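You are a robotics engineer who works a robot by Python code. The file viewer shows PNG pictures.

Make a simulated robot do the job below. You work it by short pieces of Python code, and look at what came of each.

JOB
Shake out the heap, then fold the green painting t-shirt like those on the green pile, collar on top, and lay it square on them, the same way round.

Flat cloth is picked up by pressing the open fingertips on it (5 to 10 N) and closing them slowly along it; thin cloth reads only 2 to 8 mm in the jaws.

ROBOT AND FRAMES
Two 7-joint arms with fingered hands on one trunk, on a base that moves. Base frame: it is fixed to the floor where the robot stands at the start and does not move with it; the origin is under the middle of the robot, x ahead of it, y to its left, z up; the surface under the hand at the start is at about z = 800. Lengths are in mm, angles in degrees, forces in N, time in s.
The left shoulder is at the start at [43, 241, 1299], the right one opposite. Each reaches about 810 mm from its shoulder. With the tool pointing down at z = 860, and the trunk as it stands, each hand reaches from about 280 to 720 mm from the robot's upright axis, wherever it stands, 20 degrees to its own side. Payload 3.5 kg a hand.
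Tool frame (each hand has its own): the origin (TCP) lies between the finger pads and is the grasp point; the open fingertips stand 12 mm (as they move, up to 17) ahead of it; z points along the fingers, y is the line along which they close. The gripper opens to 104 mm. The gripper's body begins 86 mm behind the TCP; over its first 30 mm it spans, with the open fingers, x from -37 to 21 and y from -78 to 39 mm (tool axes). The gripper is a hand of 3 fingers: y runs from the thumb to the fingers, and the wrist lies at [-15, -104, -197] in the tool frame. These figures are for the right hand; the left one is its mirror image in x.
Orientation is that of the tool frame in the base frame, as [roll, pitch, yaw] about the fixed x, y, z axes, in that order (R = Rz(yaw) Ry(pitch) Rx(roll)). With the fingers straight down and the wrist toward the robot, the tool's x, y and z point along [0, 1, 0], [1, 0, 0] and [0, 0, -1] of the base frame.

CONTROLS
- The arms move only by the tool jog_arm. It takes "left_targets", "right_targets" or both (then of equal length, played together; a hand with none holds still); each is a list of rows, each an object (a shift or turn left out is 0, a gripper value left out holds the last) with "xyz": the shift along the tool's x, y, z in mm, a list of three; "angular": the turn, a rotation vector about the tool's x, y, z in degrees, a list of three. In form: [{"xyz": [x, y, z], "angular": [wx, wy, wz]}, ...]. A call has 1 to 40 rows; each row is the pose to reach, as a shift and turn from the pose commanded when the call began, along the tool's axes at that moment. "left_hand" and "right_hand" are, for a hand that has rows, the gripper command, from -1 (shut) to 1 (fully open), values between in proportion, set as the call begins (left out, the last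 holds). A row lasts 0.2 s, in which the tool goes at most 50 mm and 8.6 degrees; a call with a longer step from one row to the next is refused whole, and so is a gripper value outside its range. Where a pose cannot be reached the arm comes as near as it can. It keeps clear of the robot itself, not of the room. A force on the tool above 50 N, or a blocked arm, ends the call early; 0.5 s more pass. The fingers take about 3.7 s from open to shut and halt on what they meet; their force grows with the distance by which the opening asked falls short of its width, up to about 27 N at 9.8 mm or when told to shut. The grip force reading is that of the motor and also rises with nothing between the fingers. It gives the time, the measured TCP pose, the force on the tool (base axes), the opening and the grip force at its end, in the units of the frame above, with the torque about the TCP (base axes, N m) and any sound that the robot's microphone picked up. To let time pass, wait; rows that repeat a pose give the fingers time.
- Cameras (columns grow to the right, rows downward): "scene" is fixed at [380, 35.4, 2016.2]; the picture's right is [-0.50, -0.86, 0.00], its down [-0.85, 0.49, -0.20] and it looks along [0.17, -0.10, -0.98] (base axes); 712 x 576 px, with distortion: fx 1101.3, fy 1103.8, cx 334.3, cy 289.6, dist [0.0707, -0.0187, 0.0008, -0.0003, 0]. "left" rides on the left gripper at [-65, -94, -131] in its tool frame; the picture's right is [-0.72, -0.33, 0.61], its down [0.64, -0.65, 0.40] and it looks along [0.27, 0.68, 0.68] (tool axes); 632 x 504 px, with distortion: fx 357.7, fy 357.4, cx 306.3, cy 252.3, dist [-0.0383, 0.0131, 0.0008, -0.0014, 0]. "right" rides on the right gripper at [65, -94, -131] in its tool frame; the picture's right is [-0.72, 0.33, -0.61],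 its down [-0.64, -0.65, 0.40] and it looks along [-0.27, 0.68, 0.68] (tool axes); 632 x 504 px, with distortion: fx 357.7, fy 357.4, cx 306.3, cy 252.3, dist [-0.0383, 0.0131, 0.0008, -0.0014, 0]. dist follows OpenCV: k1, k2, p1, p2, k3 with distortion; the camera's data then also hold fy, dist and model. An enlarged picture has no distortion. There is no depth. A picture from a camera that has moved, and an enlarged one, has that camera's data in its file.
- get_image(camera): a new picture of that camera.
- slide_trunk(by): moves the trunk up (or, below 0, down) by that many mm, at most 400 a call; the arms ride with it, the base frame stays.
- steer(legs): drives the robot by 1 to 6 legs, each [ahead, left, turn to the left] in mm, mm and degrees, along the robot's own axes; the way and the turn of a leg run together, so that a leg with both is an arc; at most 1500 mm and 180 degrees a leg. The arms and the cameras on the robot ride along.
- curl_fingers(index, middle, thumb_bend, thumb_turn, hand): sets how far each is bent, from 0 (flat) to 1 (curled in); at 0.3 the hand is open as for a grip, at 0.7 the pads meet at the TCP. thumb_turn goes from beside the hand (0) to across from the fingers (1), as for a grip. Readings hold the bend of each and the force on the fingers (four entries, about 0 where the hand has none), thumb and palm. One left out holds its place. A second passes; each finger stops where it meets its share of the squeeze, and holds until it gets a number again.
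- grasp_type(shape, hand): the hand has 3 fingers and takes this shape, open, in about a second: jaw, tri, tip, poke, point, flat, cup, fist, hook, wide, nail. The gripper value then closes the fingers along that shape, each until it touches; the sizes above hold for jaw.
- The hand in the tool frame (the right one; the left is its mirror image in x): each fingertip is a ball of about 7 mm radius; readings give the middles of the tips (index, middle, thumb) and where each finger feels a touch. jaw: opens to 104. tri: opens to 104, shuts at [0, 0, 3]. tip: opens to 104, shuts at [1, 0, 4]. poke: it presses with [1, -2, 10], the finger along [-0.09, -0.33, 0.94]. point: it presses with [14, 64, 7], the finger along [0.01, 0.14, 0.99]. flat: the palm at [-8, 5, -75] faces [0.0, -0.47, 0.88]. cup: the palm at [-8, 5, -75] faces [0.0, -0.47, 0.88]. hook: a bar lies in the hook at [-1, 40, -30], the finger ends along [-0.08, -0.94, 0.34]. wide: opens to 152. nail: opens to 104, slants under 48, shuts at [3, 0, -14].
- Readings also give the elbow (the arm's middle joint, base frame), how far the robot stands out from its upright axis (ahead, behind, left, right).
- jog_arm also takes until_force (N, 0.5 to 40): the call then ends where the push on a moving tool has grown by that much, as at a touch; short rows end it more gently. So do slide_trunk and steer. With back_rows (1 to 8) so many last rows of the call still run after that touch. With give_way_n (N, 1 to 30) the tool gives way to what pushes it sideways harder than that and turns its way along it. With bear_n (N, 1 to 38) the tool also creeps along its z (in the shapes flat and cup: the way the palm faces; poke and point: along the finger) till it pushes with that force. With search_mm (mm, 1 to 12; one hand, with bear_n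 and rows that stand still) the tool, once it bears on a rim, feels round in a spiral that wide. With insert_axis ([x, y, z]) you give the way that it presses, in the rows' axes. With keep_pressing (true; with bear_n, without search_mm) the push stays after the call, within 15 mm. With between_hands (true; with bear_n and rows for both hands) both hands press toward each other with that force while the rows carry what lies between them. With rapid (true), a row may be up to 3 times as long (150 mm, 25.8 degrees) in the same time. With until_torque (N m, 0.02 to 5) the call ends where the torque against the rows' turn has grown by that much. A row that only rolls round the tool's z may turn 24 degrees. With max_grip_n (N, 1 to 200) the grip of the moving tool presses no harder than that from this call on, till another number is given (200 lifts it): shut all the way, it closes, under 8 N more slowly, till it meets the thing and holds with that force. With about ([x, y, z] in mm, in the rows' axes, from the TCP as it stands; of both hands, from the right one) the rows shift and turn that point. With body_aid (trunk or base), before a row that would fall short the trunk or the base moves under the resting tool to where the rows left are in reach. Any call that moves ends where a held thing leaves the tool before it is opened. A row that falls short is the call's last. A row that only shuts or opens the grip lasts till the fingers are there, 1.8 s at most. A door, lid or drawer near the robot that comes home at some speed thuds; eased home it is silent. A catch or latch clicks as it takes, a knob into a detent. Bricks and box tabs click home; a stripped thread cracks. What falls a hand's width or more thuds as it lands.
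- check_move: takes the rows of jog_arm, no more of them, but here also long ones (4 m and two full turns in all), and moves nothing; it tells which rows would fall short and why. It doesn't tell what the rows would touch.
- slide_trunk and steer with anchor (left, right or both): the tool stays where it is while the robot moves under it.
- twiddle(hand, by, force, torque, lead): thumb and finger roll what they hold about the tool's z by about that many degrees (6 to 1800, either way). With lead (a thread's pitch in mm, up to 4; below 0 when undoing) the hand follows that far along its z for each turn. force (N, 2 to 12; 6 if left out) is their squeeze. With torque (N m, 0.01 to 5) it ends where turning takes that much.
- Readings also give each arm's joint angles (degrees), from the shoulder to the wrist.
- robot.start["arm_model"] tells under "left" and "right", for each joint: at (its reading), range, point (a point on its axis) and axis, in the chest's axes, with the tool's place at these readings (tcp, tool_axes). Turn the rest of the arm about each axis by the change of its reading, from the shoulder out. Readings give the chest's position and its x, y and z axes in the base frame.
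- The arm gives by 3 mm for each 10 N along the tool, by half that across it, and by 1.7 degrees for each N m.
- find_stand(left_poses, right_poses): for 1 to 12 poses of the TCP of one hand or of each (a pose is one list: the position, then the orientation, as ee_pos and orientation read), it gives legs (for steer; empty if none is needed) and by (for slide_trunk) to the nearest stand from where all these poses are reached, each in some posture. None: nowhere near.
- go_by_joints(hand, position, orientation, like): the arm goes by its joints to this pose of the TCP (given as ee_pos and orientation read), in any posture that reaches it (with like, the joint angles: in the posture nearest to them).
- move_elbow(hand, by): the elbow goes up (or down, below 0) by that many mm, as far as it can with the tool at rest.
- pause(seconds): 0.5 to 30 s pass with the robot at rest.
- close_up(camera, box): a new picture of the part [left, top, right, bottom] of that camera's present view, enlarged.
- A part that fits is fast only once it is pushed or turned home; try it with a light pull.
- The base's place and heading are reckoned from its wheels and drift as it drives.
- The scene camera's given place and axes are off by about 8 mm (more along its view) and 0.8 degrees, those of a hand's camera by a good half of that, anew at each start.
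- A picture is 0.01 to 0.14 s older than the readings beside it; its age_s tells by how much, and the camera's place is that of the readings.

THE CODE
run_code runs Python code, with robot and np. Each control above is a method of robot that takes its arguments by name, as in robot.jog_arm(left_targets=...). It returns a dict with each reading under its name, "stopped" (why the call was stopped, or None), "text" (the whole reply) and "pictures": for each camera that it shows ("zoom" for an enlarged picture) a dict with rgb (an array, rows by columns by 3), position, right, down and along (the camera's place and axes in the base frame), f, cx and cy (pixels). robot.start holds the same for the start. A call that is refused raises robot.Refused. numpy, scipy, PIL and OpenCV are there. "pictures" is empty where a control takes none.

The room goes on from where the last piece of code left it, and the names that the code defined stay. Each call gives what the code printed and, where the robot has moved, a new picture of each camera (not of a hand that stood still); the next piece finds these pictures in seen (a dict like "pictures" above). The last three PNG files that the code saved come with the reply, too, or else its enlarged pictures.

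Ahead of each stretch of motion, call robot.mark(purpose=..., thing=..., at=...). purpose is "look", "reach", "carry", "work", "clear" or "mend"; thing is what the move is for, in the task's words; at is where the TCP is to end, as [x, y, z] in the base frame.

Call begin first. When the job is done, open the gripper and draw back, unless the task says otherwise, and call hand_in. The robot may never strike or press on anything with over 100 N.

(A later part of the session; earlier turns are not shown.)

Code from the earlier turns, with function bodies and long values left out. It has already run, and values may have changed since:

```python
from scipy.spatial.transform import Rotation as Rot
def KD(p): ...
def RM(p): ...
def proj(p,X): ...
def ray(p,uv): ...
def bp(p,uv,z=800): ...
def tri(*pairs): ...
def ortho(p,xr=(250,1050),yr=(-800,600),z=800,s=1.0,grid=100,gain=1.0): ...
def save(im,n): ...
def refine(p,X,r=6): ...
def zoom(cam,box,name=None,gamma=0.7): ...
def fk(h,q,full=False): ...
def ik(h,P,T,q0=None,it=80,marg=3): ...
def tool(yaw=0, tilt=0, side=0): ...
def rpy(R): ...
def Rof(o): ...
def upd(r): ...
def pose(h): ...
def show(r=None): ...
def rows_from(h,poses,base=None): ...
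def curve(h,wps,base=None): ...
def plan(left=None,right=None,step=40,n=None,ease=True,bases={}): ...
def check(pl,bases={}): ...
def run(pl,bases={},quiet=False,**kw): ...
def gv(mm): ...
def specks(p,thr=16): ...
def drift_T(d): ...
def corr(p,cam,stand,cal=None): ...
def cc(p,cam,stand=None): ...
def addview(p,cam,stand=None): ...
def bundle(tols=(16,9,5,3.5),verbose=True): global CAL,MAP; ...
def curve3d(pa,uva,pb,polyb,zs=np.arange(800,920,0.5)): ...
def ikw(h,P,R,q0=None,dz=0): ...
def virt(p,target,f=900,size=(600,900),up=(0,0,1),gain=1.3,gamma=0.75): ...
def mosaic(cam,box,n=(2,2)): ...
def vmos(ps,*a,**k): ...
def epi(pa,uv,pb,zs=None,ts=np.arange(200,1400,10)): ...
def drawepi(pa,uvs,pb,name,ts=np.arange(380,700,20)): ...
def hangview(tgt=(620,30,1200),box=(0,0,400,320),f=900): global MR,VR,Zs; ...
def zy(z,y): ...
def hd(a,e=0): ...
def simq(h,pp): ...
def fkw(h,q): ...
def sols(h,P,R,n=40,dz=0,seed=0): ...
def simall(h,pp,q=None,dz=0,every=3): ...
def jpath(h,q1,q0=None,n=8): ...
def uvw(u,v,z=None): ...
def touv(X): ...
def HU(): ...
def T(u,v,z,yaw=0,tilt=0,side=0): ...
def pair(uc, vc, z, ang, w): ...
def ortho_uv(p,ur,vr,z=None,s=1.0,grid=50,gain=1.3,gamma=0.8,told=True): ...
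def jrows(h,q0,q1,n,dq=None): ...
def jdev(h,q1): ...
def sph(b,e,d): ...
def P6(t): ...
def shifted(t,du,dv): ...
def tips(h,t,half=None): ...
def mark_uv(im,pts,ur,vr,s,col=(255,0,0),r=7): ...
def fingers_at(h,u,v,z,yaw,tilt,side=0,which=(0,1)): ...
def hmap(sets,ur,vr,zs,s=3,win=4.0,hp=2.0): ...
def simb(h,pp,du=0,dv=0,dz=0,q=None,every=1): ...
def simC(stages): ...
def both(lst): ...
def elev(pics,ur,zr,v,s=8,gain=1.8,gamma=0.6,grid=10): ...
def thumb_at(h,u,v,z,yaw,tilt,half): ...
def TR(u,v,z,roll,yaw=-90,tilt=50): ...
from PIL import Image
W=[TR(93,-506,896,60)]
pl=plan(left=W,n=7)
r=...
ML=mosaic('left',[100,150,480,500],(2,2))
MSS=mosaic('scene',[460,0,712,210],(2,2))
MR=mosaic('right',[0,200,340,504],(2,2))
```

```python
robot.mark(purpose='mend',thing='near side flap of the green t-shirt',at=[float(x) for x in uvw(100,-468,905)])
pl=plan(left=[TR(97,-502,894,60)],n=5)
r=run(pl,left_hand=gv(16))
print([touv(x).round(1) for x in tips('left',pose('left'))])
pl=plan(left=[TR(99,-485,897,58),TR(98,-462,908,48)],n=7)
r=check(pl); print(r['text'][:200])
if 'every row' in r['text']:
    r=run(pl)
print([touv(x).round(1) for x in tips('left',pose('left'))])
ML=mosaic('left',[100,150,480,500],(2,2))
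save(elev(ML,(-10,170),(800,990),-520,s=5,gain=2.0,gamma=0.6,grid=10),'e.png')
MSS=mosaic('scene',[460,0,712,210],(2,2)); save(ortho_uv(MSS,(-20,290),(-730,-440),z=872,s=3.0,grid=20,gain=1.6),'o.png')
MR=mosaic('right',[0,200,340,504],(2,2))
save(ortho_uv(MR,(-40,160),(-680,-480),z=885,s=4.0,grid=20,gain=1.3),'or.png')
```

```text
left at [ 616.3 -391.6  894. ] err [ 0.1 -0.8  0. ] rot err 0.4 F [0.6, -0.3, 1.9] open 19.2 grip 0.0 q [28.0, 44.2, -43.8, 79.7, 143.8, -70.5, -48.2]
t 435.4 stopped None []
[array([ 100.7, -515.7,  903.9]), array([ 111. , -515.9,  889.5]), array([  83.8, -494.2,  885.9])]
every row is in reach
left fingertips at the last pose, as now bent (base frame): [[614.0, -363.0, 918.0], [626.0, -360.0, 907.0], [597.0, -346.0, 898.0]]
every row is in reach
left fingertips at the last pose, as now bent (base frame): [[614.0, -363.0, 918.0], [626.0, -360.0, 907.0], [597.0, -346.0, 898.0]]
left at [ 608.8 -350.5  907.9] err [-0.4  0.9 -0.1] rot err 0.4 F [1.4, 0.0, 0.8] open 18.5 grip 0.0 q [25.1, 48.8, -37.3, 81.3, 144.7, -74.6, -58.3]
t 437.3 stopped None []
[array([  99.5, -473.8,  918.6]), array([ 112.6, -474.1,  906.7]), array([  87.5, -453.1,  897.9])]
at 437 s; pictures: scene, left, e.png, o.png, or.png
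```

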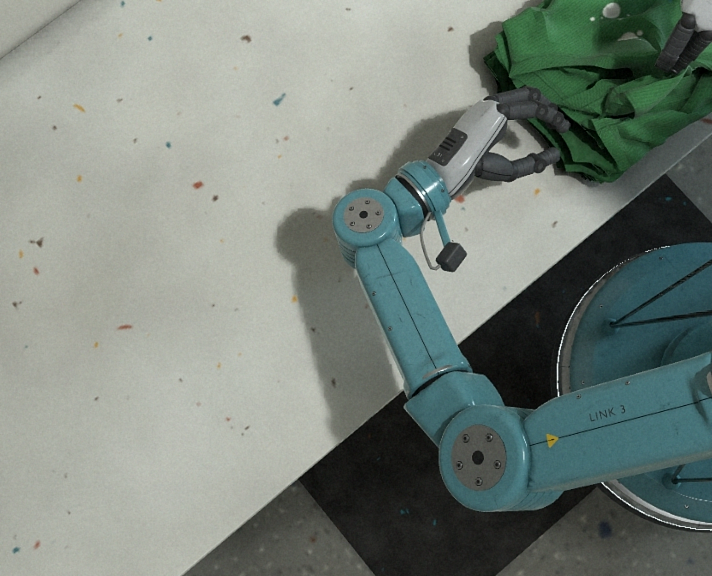

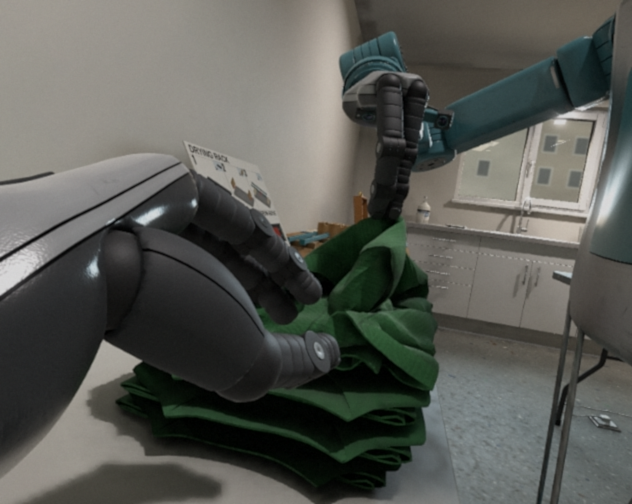

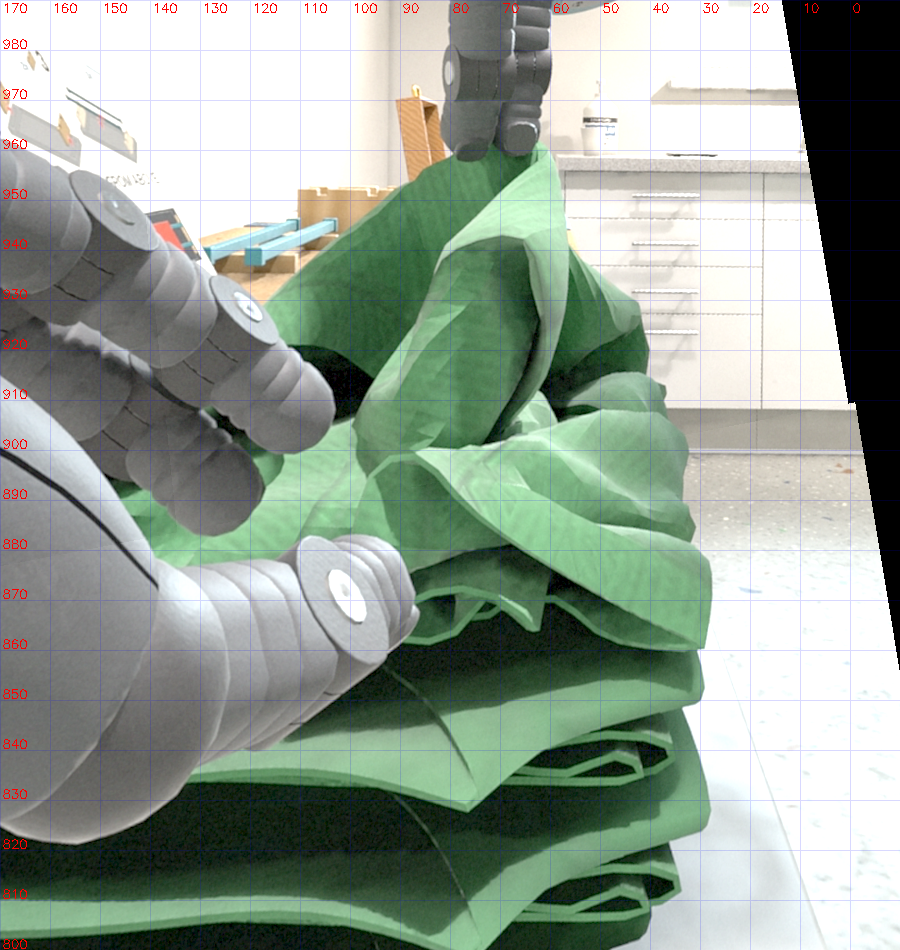

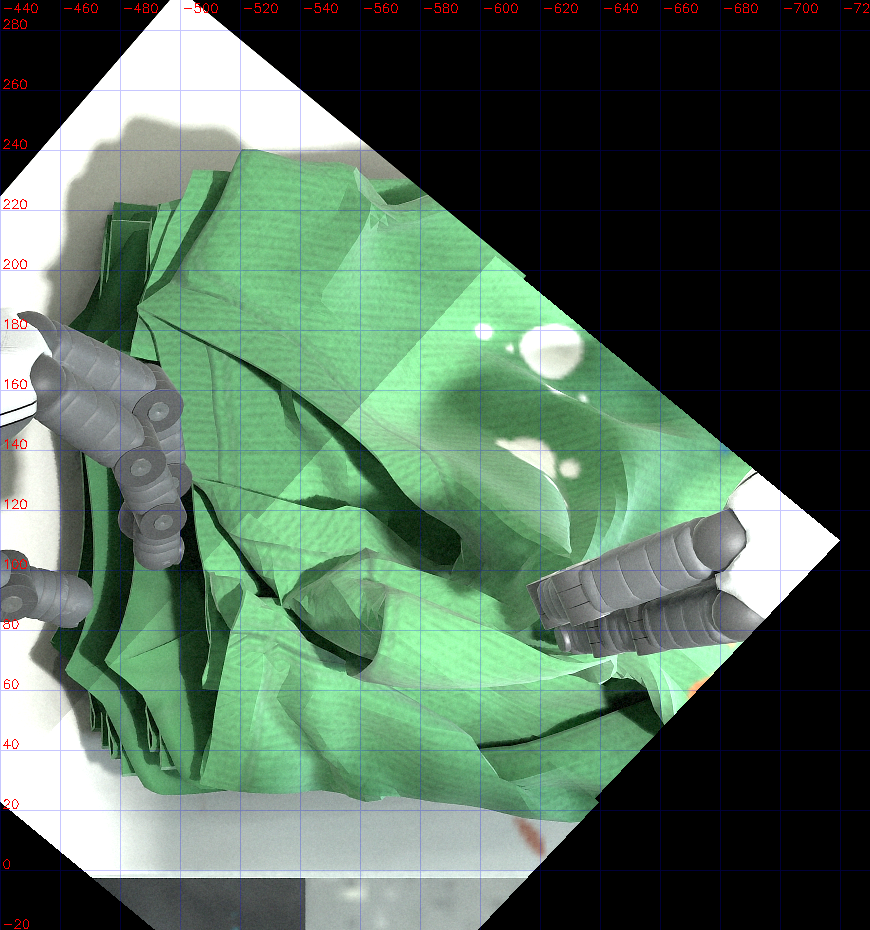

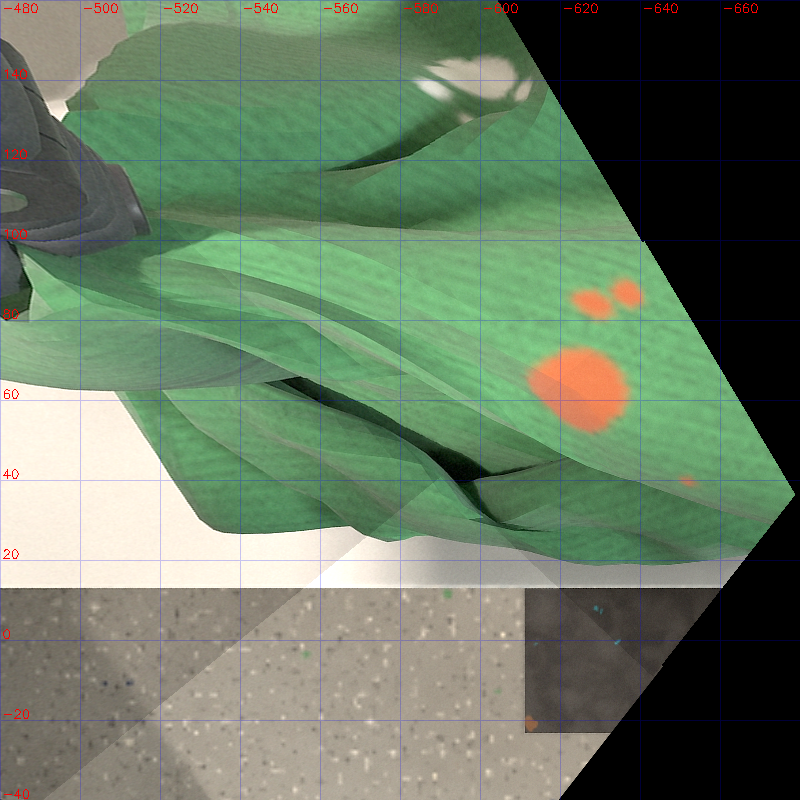

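```python
z0=zoom('left',[280,190,460,370],'zl.png',gamma=0.55)
z1=zoom('scene',[560,40,700,150],'zs.png')
z2=zoom('right',[170,240,420,504],'zr.png')
```

```text
at 437 s; pictures: zl.png, zs.png, zr.png
```

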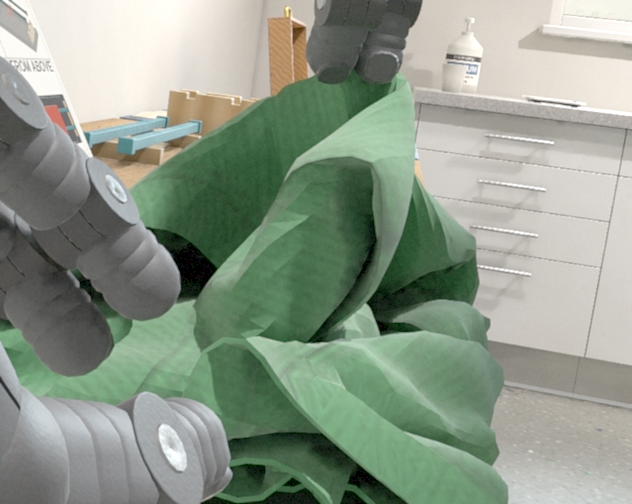

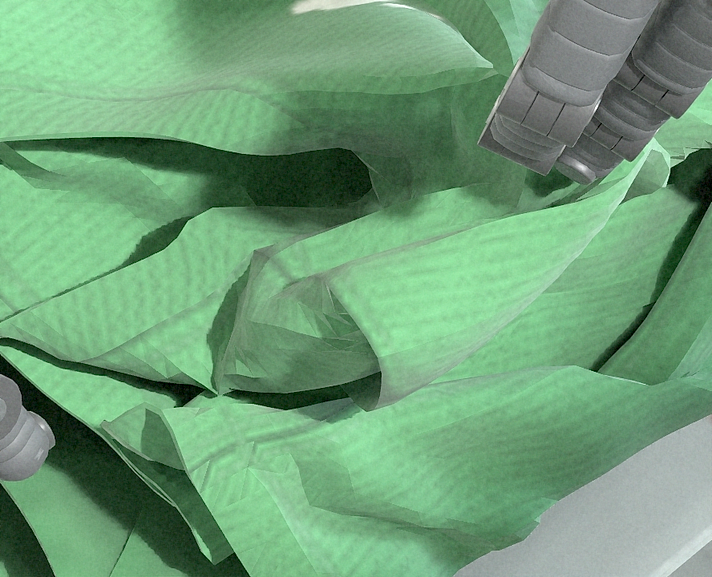

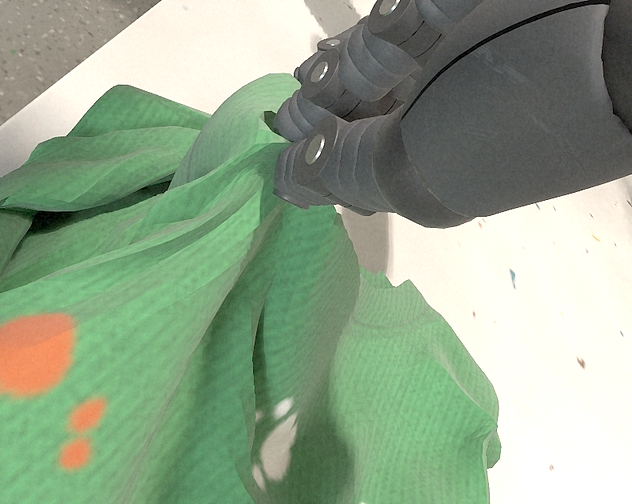

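```python
L_=cc(z0,'left'); S_=cc(z1,'scene'); R_=cc(z2,'right')
def t2(*pairs):
    X,e=tri(*pairs); return touv(X).round(1),e
print('neck tip?',t2((L_,(200,340)),(S_,(220,390))))
print('neck tip? b',t2((L_,(197,305)),(S_,(220,390))))
print('left edge',t2((L_,(250,225)),(S_,(255,250))))
print('left edge b',t2((L_,(197,305)),(S_,(255,250))))
print('arch L',t2((L_,(295,160)),(S_,(330,280))))
print('arch R',t2((L_,(378,165)),(S_,(380,365))))
print('wall R',t2((L_,(385,245)),(S_,(378,408))))
print('flap corner',t2((L_,(245,338)),(S_,(165,412))))
print(touv(L_['position']),touv(S_['position']),touv(R_['position']))
# epipolar lines in scene for left points
import cv2
im=np.clip(255*(z1['rgb']/255.)**0.7,0,255).astype(np.uint8).copy()
def projp(p,X):
    d=np.array(X)-p['position']; return np.array([p['cx']+p['f']*(d@p['right'])/(d@p['along']),p['cy']+p['f']*(d@p['down'])/(d@p['along'])])
for k,q in enumerate([(200,340),(197,305),(250,225),(295,160),(378,165),(385,245),(320,340)]):
    d=ray(L_,q)[0]; pts=[]
    for t in np.arange(150,330,10):
        X=L_['position']+d*t; pts.append(projp(S_,X))
    pts=np.array(pts).astype(np.int32)
    cv2.polylines(im,[pts],False,(255,0,0) if k%2 else (255,255,0),1)
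    cv2.putText(im,str(k),tuple(int(a) for a in pts[3]),0,0.5,(255,0,255),2)
Image.fromarray(im).resize((1424,1154)).save('ep.png')
```

```text
neck tip? (array([  91.6, -523.6,  896. ]), [6.0, 6.0])
neck tip? b (array([  91.5, -519.4,  905.2]), [7.1, 7.1])
left edge (array([  95.9, -539.2,  922. ]), [4.3, 4.3])
left edge b (array([ 103.9, -550.4,  897. ]), [0.1, 0.1])
arch L (array([  83.1, -538.6,  938.7]), [0.3, 0.3])
arch R (array([  63.6, -533.2,  940.5]), [0.3, 0.3])
wall R (array([  59.4, -535. ,  922.4]), [0.5, 0.5])
flap corner (array([  87.2, -509.3,  902.8]), [1.3, 1.3])
[  62.23355744 -305.21511199  962.6996524 ] [ -57.37686189  -33.43137586 2018.48717171] [  33.99673752 -726.84759388 1060.82335141]
at 437 s; pictures: ep.png
```

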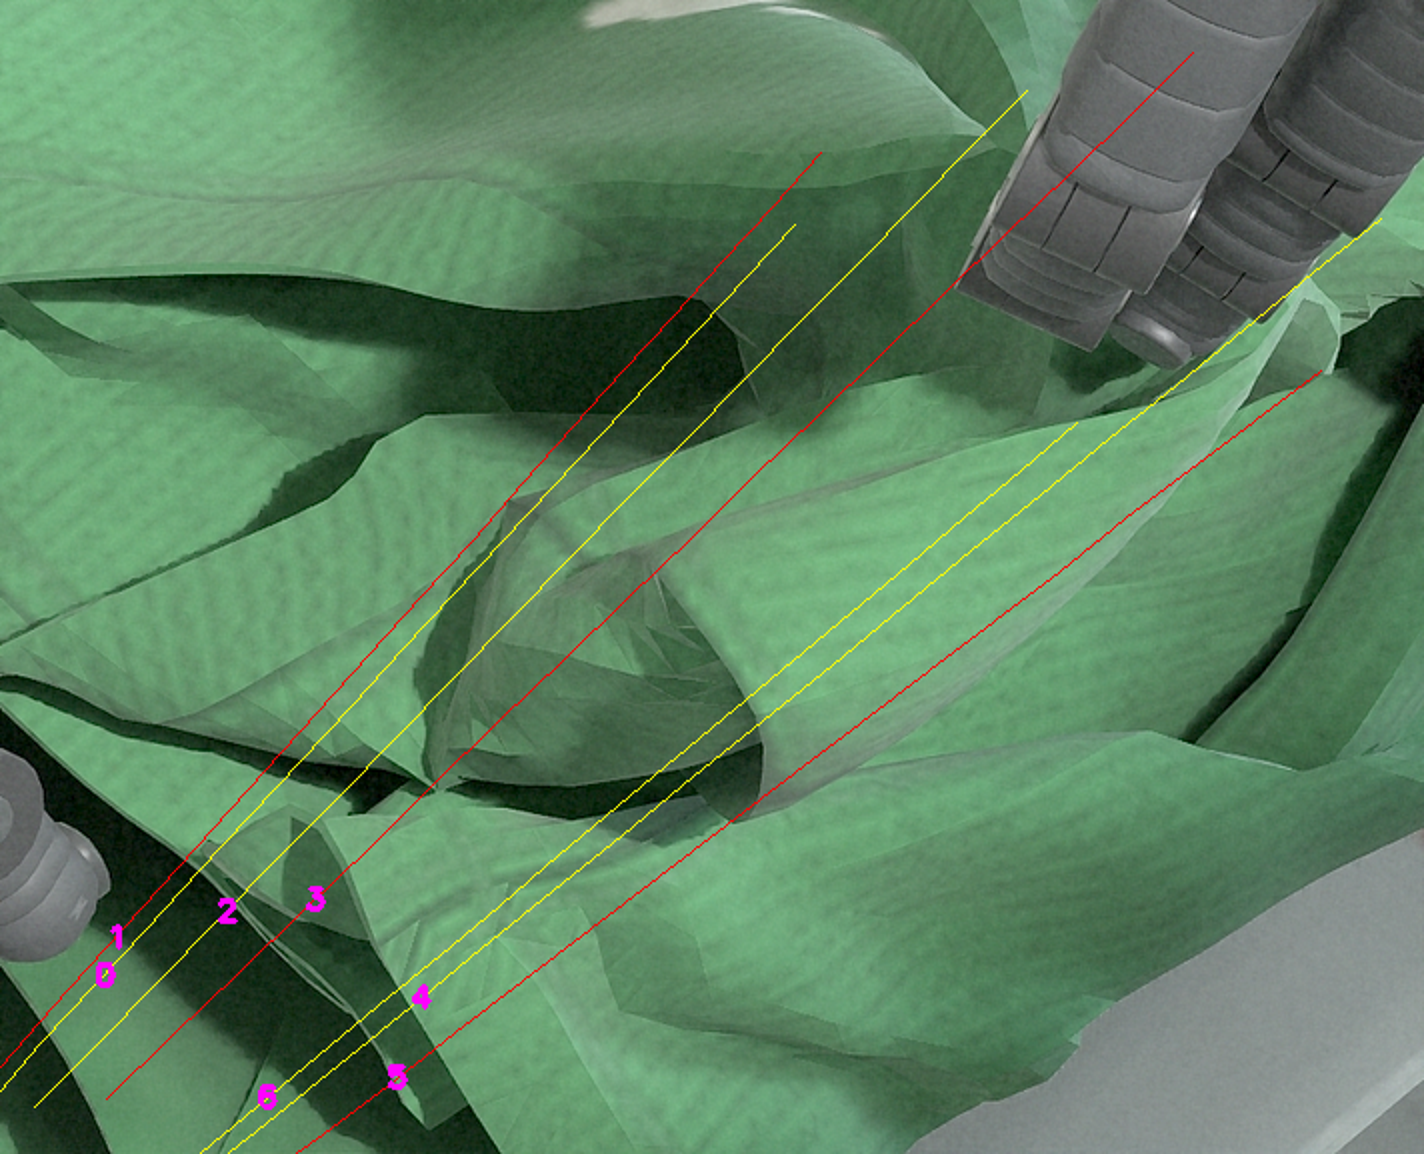

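```python
UUv=uvw(1,0,0)-uvw(0,0,0); VVv=uvw(0,1,0)-uvw(0,0,0)
B_=np.c_[UUv,VVv,[0,0,1]]
def TG(u,v,z,y,zd,roll=0):
    y=np.array(y,float);y/=np.linalg.norm(y);zd=np.array(zd,float);zd-=y*(y@zd);zd/=np.linalg.norm(zd)
    R=np.c_[np.cross(y,zd),y,zd]
    R=Rot.from_rotvec(np.radians(roll)*np.array([0,1,0])).as_matrix()@R
    return (uvw(u,v,z),B_@R)
# sign check
a=TR(0,0,900,60); print((B_.T@a[1]).round(2))
Yg=(0.87,-0.44,0.2); Zg=(-0.30,-0.83,-0.45)
G=TG(90,-546,920,Yg,Zg)
print((B_.T@G[1]).round(2))
for half in (22,):
    print([touv(x).round(0) for x in tips('left',G,half)])
print('wrist',touv(G[0]+G[1]@np.array([15,-104,-197])).round(0),'cam',touv(G[0]+G[1]@np.array([-65,-94,-131])).round(0))
G2=TG(56,-507,902,Yg,Zg,roll=-50)
print((B_.T@G2[1]).round(2),[touv(x).round(0) for x in tips('left',G2,7)])
print('wrist',touv(G2[0]+G2[1]@np.array([15,-104,-197])).round(0),'cam',touv(G2[0]+G2[1]@np.array([-65,-94,-131])).round(0))
pre=TG(92,-512,934,Yg,Zg)
pl=plan(left=[pre,G,G2],n=24); r=check(pl); print(r['text'][:600])
def draw(p,pts,name,rad=7):
    im=np.clip(255*(p['rgb']/255.)**0.6,0,255).astype(np.uint8).copy()
    for X,c in pts:
        q=projp(p,X); rr=p['f']*rad/((X-p['position'])@p['along'])
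        cv2.circle(im,(int(q[0]),int(q[1])),int(rr),c,1)
    Image.fromarray(im).save(name)
tp=tips('left',G,22)
pts=[(tp[0],(255,255,0)),(tp[1],(0,255,255)),(tp[2],(255,0,0)),(G[0],(255,0,255))]
draw(L_,pts,'dl.png');draw(S_,pts,'ds.png')
```

```text
[[ 0.5   0.66 -0.56]
 [ 0.   -0.64 -0.77]
 [-0.87  0.38 -0.32]]
[[ 0.37  0.87 -0.32]
 [ 0.34 -0.44 -0.83]
 [-0.87  0.2  -0.46]]
[array([ 105., -562.,  928.]), array([ 112., -555.,  913.]), array([  70., -539.,  914.])]
wrist [  67. -331.  976.] cam [  25. -417. 1017.]
[[ 0.9   0.41  0.15]
 [ 0.34 -0.44 -0.83]
 [-0.27  0.8  -0.54]] [array([  53., -516.,  907.]), array([  69., -509.,  903.]), array([  54., -506.,  895.])]
wrist [  -2. -292.  920.] cam [ -60. -378.  915.]
every row is in reach
left fingertips at the last pose, as now bent (base frame): [[581.0, -416.0, 914.0], [595.0, -407.0, 910.0], [570.0, -401.0, 888.0]]
every row is in reach
left fingertips at the last pose, as now bent (base frame): [[581.0, -416.0, 914.0], [595.0, -407.0, 910.0], [570.0, -401.0, 888.0]]
at 437 s; pictures: scene, dl.png, ds.png
```

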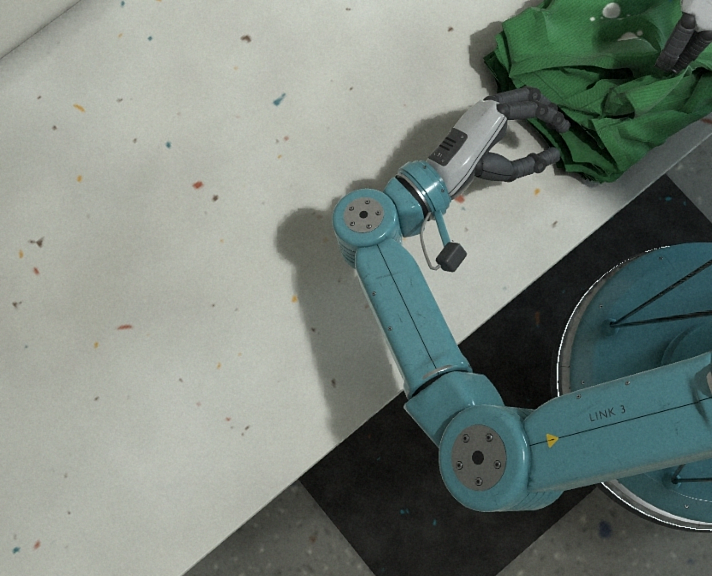

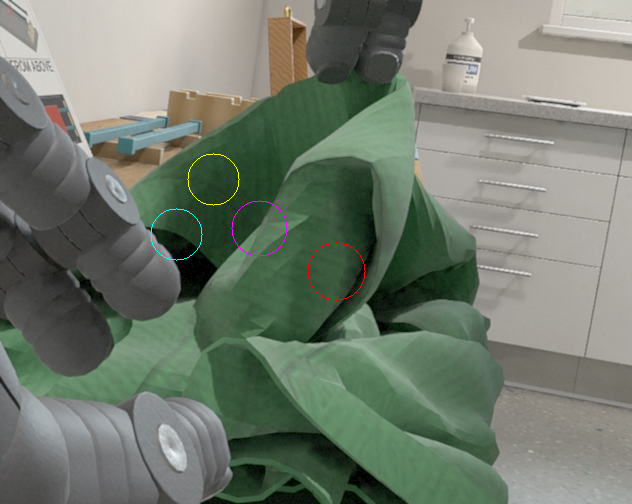

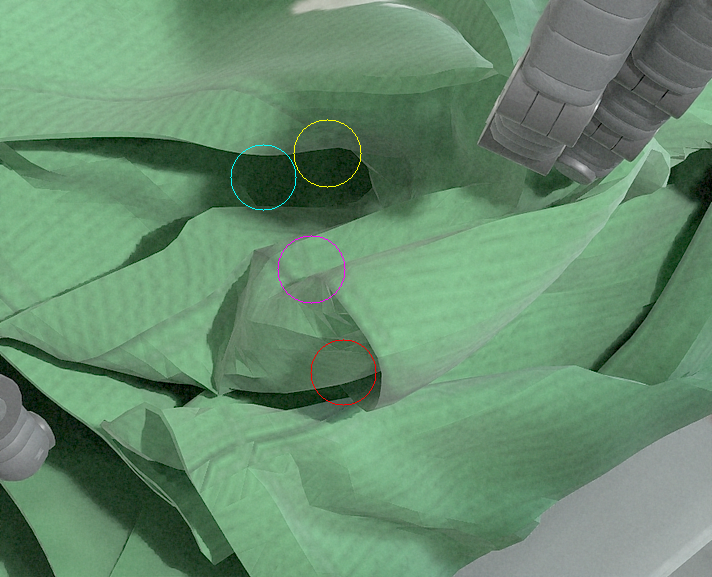

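```python
G=TG(88,-547,922,Yg,Zg); pre=TG(92,-510,937,Yg,Zg)
robot.mark(purpose='mend',thing='near shoulder of the green t-shirt',at=[float(x) for x in G[0]])
pl=plan(left=[TG(96,-480,930,Yg,Zg,roll=-8),pre,G],n=12); r=check(pl); print(r['text'][:100])
if 'every row' in r['text']:
    r=run(pl,left_hand=gv(26))
print([touv(x).round(1) for x in tips('left',pose('left'))])
z0=zoom('left',[230,190,430,390],'zl.png',gamma=0.55)
z1=zoom('scene',[560,40,700,150],'zs.png')
z2=zoom('right',[170,240,420,504],'zr.png')
```

```text
every row is in reach
left fingertips at the last pose, as now bent (base frame): [[628.0, -447.0, 928.0], [634.0, -440.0, 914.0], [601.0, -436.0, 917.0]]
every row is in reach
left fingertips at the last pose, as now bent (base frame): [[628.0, -447.0, 9
left at [ 616.3 -437.5  921.6] err [-0.1 -0.9 -0.4] rot err 0.3 F [1.5, 0.9, 1.1] open 27.3 grip 0.0 q [21.2, 58.0, -46.8, 113.7, 128.8, -27.9, -22.2]
t 440.0 stopped None []
[array([ 101.3, -561.8,  928.7]), array([ 107.1, -555.2,  914. ]), array([  68.5, -541. ,  916.1])]
at 440 s; pictures: scene, left, zl.png, zs.png, zr.png
```

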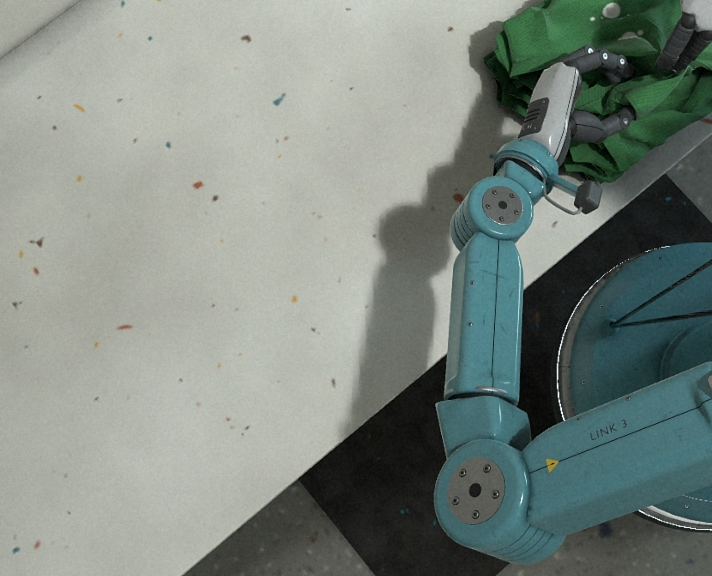

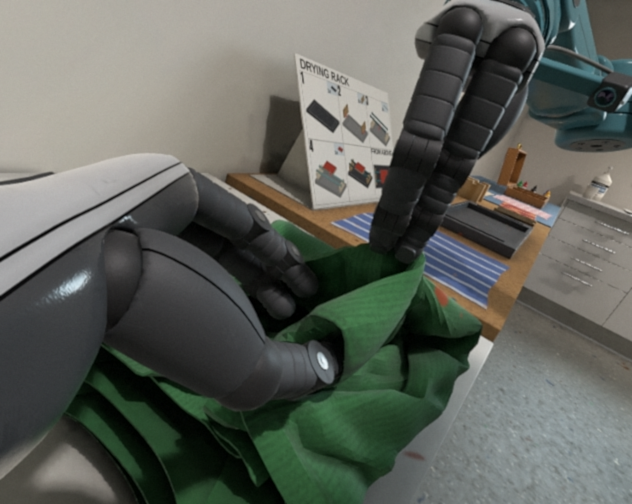

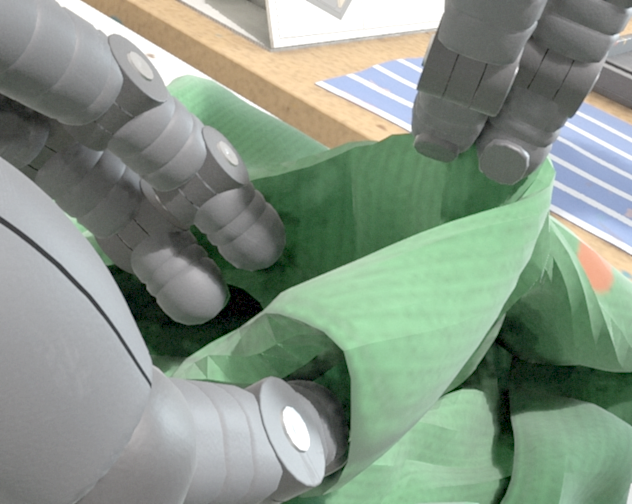

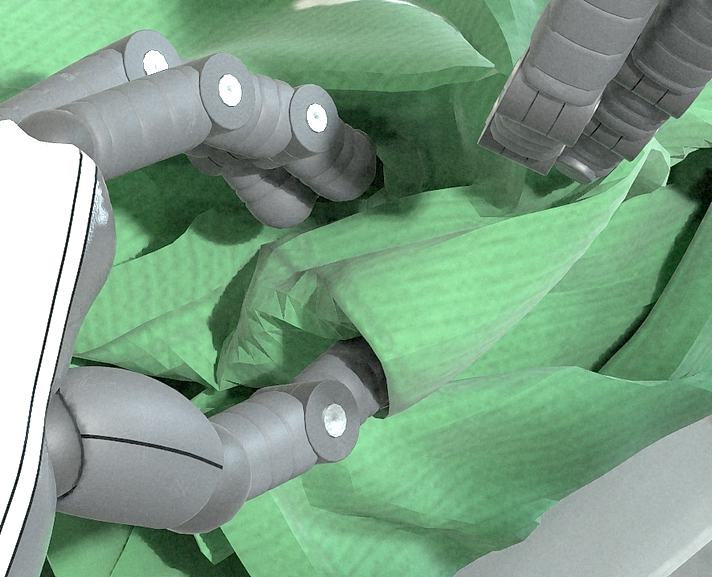

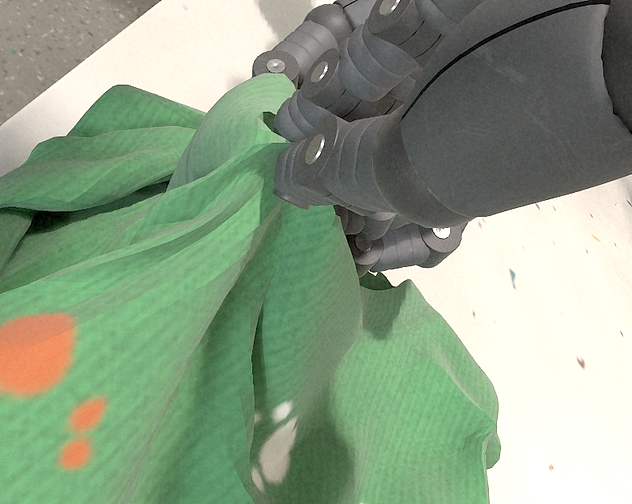

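```python
G=TG(87,-549,921,Yg,Zg)
pl=plan(left=[G],n=8)
r=run(pl,left_hand=-1)
print([touv(x).round(1) for x in tips('left',pose('left'))])
z0=zoom('left',[230,190,430,390],'zl.png',gamma=0.55)
z1=zoom('scene',[560,40,700,150],'zs.png')
print(touv(pose('right')[0]))
```

```text
left at [ 616.  -437.7  921.7] err [0.1 1.1 0.7] rot err 0.3 F [1.5, 0.7, 0.8] open 0.0 grip 27.5 q [20.6, 57.8, -46.2, 113.7, 129.2, -28.0, -23.1]
t 443.5 stopped None []
[array([  86.9, -557.4,  925.8]), array([  90. , -548.5,  910.8]), array([  78.9, -548.1,  918.7])]
[  76.16555837 -589.13809099  965.7       ]
at 444 s; pictures: scene, left, zl.png, zs.png
```

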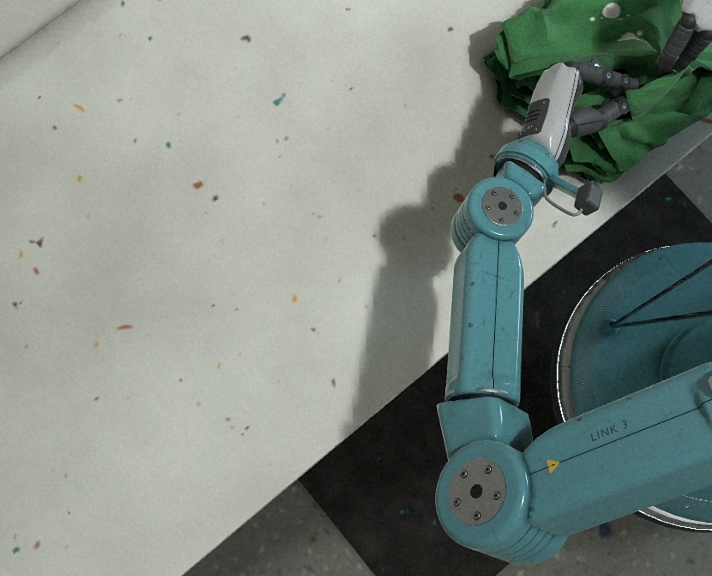

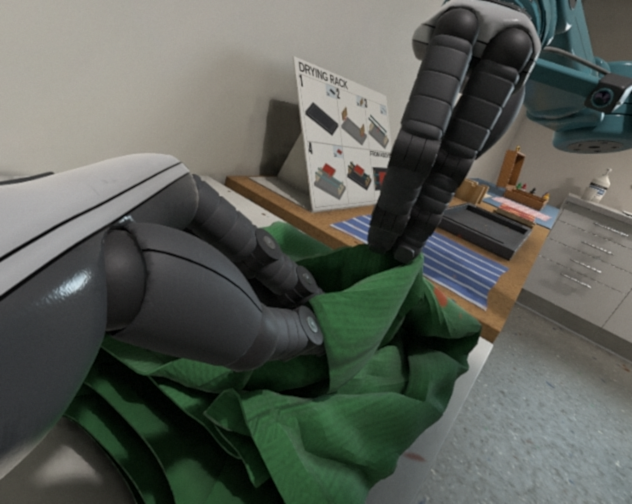

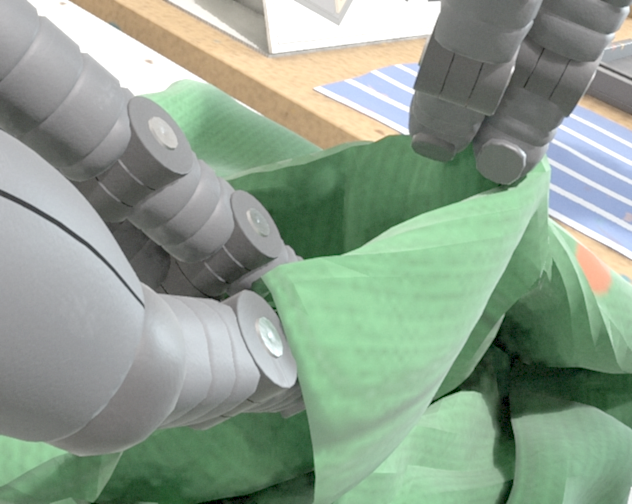

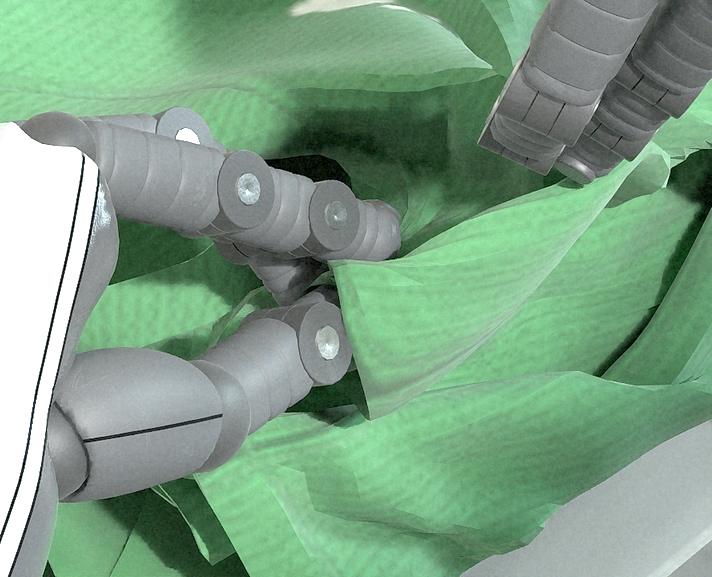

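```python
robot.mark(purpose='mend',thing='near side of the green t-shirt',at=[float(x) for x in uvw(63,-524,916)])
WL=[TG(76,-538,932,Yg,Zg,roll=-22),TG(63,-524,916,Yg,Zg,roll=-45)]
WR=[T(68,-585,942,99,18),T(58,-578,910,99,18)]
pl=plan(left=WL,right=WR,n=12); r=check(pl); print(r['text'][:100])
print([round(float(np.linalg.norm(a[0]-b[0])),0) for a,b in zip(pl['left'],pl['right'])])
if 'every row' in r['text']:
    r=run(pl)
print([touv(x).round(1) for x in tips('left',pose('left'))])
z0=zoom('left',[150,150,500,500],'zl.png',gamma=0.55)
MSS=mosaic('scene',[460,0,712,210],(2,2)); save(ortho_uv(MSS,(-20,290),(-730,-440),z=885,s=3.0,grid=20,gain=1.6),'o.png')
MR=mosaic('right',[0,200,420,504],(2,2))
save(ortho_uv(MR,(-40,200),(-680,-460),z=890,s=4.0,grid=20,gain=1.3),'or.png')
```

```text
every row is in reach
left fingertips at the last pose, as now bent (base frame): [[586.0, -429.0, 919.0], [596.0, -418.0, 910.0], [583.0, -421.0, 908.0]]
right fingertips at the last pose, as now bent (base frame): [[587.0, -473.0, 907.0], [598.0, -465.0, 908.0], [596.0, -478.0, 904.0]]
every row is in reach
left fingertips at the last pose, as now bent (base frame): [[586.0, -429.0, 9
[59.0, 55.0, 52.0, 50.0, 49.0, 49.0, 49.0, 50.0, 51.0, 53.0, 54.0, 55.0]
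left at [ 587.5 -419.9  915.3] err [ 0.2 -0.8 -0.7] rot err 0.2 F [2.0, 0.5, -0.2] open 0.0 grip 26.7 q [-10.4, 44.5, -15.0, 115.4, 135.1, -40.5, -81.5]
right at [ 593.1 -472.1  910.1] err [-0.2  0.9  0.1] rot err 0.4 F [0.3, 0.1, 0.5] open 0.0 grip 26.7 q [64.2, 29.0, -82.5, 111.9, 84.9, -41.1, -29.9]
t 447.2 stopped None []
[array([  59.8, -534.3,  917.8]), array([  71.1, -524.1,  910.1]), array([  58.2, -525.2,  907.2])]
at 451 s; pictures: scene, right, left, zl.png, o.png, or.png
```

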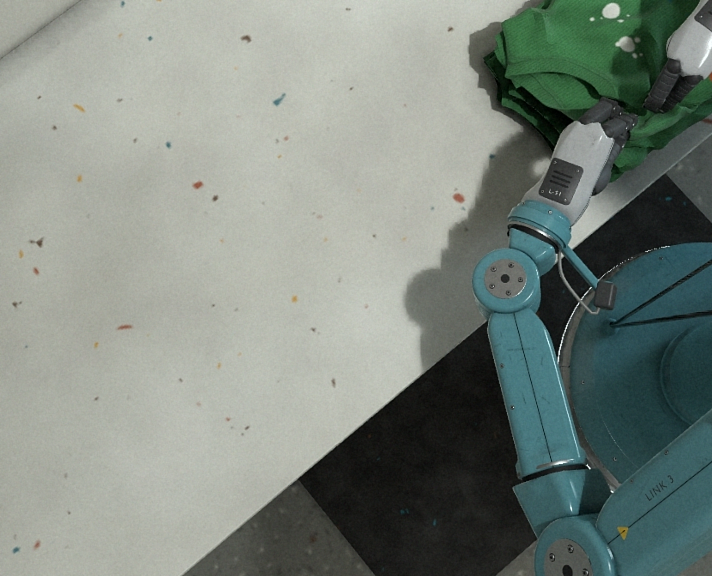

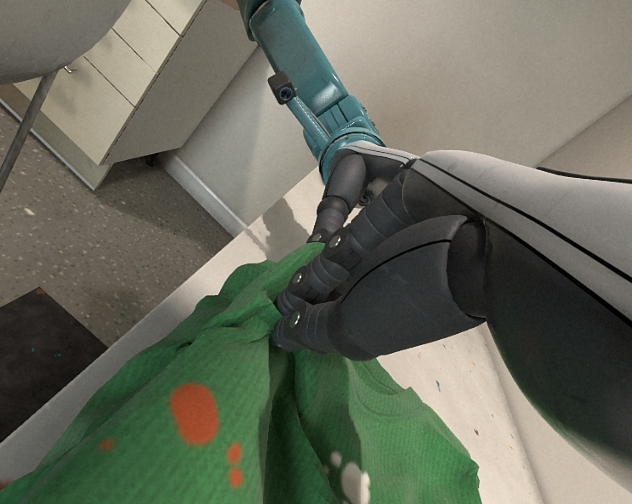

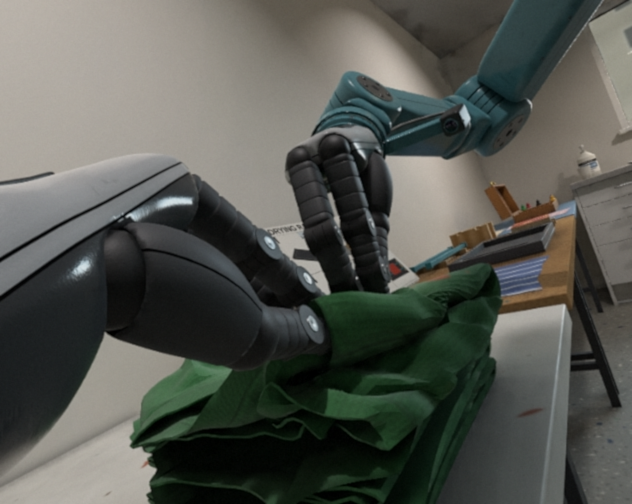

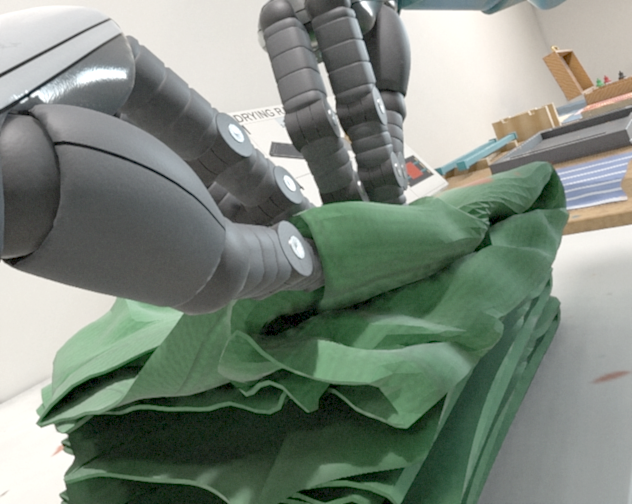

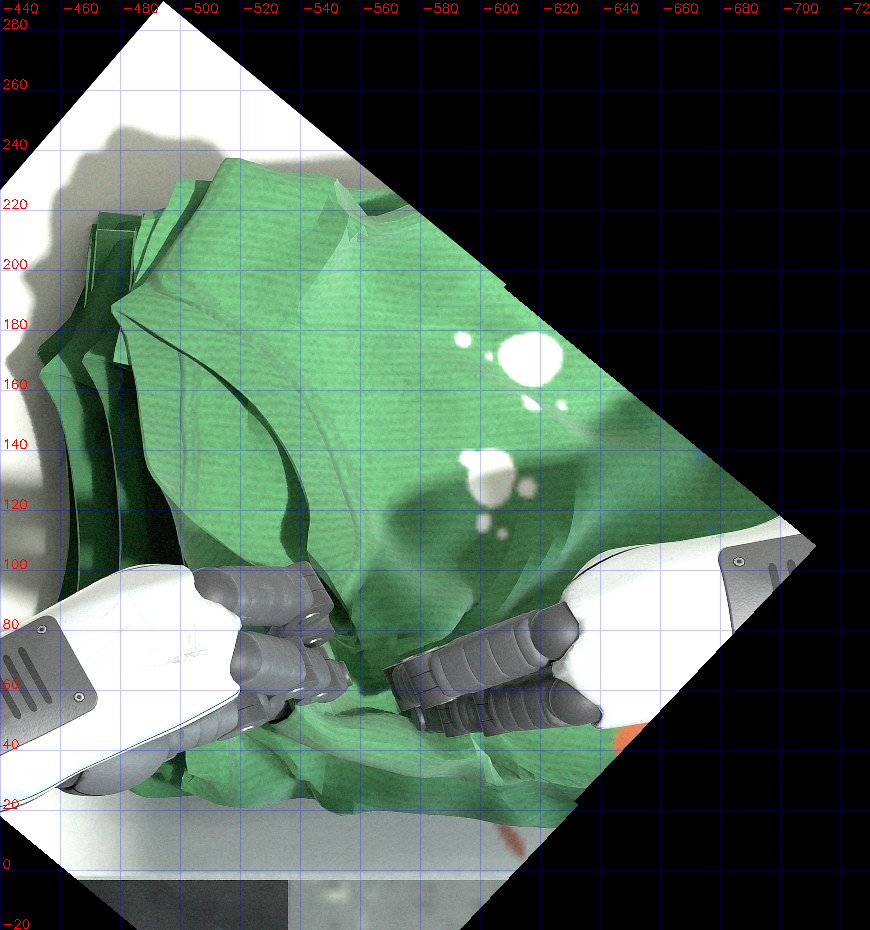

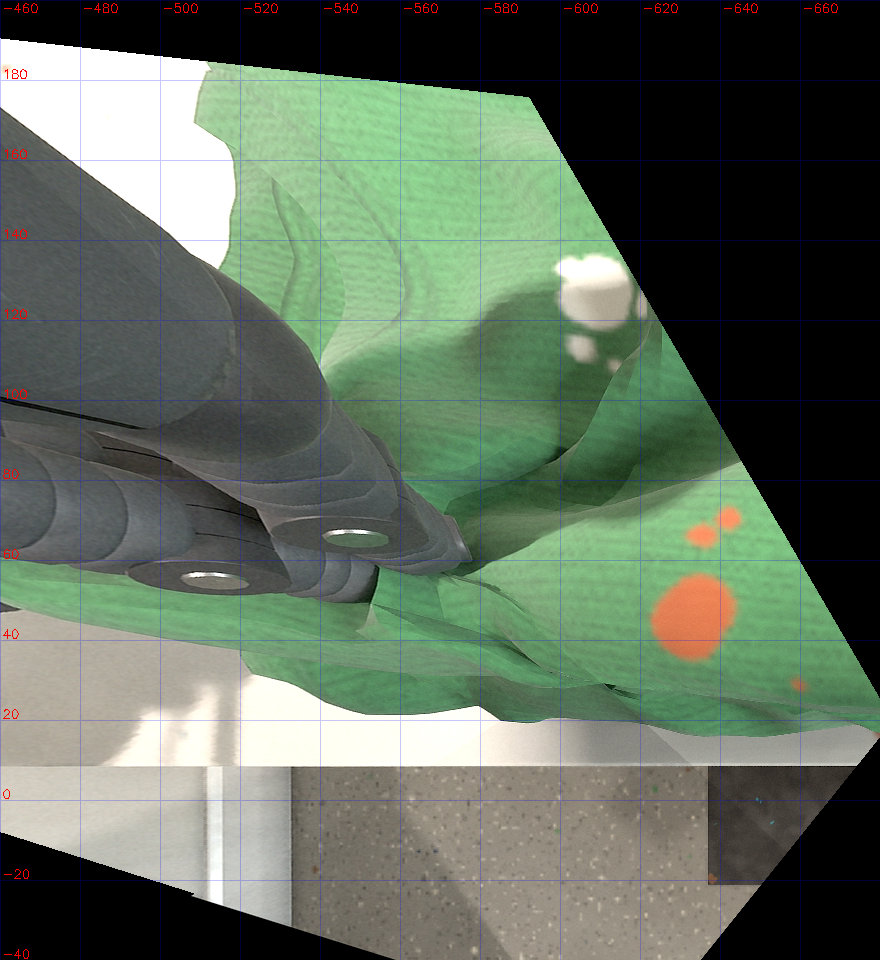

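```python
robot.mark(purpose='mend',thing='near shoulder of the green t-shirt',at=[float(x) for x in uvw(56,-504,908)])
pl=plan(left=[TG(61,-517,913,Yg,Zg,roll=-47)],right=[T(58,-578,911,99,18)],n=6)
r=run(pl,right_hand=gv(26),quiet=True)
pl=plan(left=[TG(58,-511,910,Yg,Zg,roll=-50),TG(56,-505,908,Yg,Zg,roll=-52)],right=[T(62,-583,945,99,18),T(105,-665,985,99,12)],n=9); r=check(pl); print(r['text'][:100])
if 'every row' in r['text']:
    r=run(pl)
print([touv(x).round(1) for x in tips('left',pose('left'))])
z0=zoom('left',[150,150,500,500],'zl.png',gamma=0.55)
MSS=mosaic('scene',[460,0,712,210],(2,2)); save(ortho_uv(MSS,(-20,290),(-730,-440),z=885,s=3.0,grid=20,gain=1.6),'o.png')
MR=mosaic('right',[0,150,632,504],(3,2))
save(ortho_uv(MR,(-20,290),(-760,-440),z=885,s=3.0,grid=20,gain=1.3),'or.png')
```

```text
every row is in reach
left fingertips at the last pose, as now bent (base frame): [[574.0, -411.0, 911.0], [585.0, -399.0, 904.0], [572.0, -403.0, 900.0]]
right fingertips at the last pose, as now bent (base frame): [[644.0, -532.0, 985.0], [660.0, -526.0, 986.0], [664.0, -567.0, 978.0]]
every row is in reach
left fingertips at the last pose, as now bent (base frame): [[574.0, -411.0, 9
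left at [ 576.9 -401.8  907.6] err [ 0.2  0.1 -0.4] rot err 0.4 F [2.0, 0.4, -0.2] open 0.0 grip 26.8 q [-14.5, 42.0, -9.5, 112.5, 138.0, -47.7, -92.2]
right at [ 656.9 -548.7  985.8] err [0.1 0.1 0.8] rot err 0.4 F [-0.1, -0.1, 0.1] open 27.3 grip 0.1 q [74.4, 40.2, -74.2, 114.2, 101.3, -55.1, -35.7]
t 454.6 stopped None []
[array([  52.8, -514.5,  909.7]), array([  64.9, -504.2,  903.4]), array([  52.5, -505.4,  899. ])]
at 455 s; pictures: scene, right, left, zl.png, o.png, or.png
```

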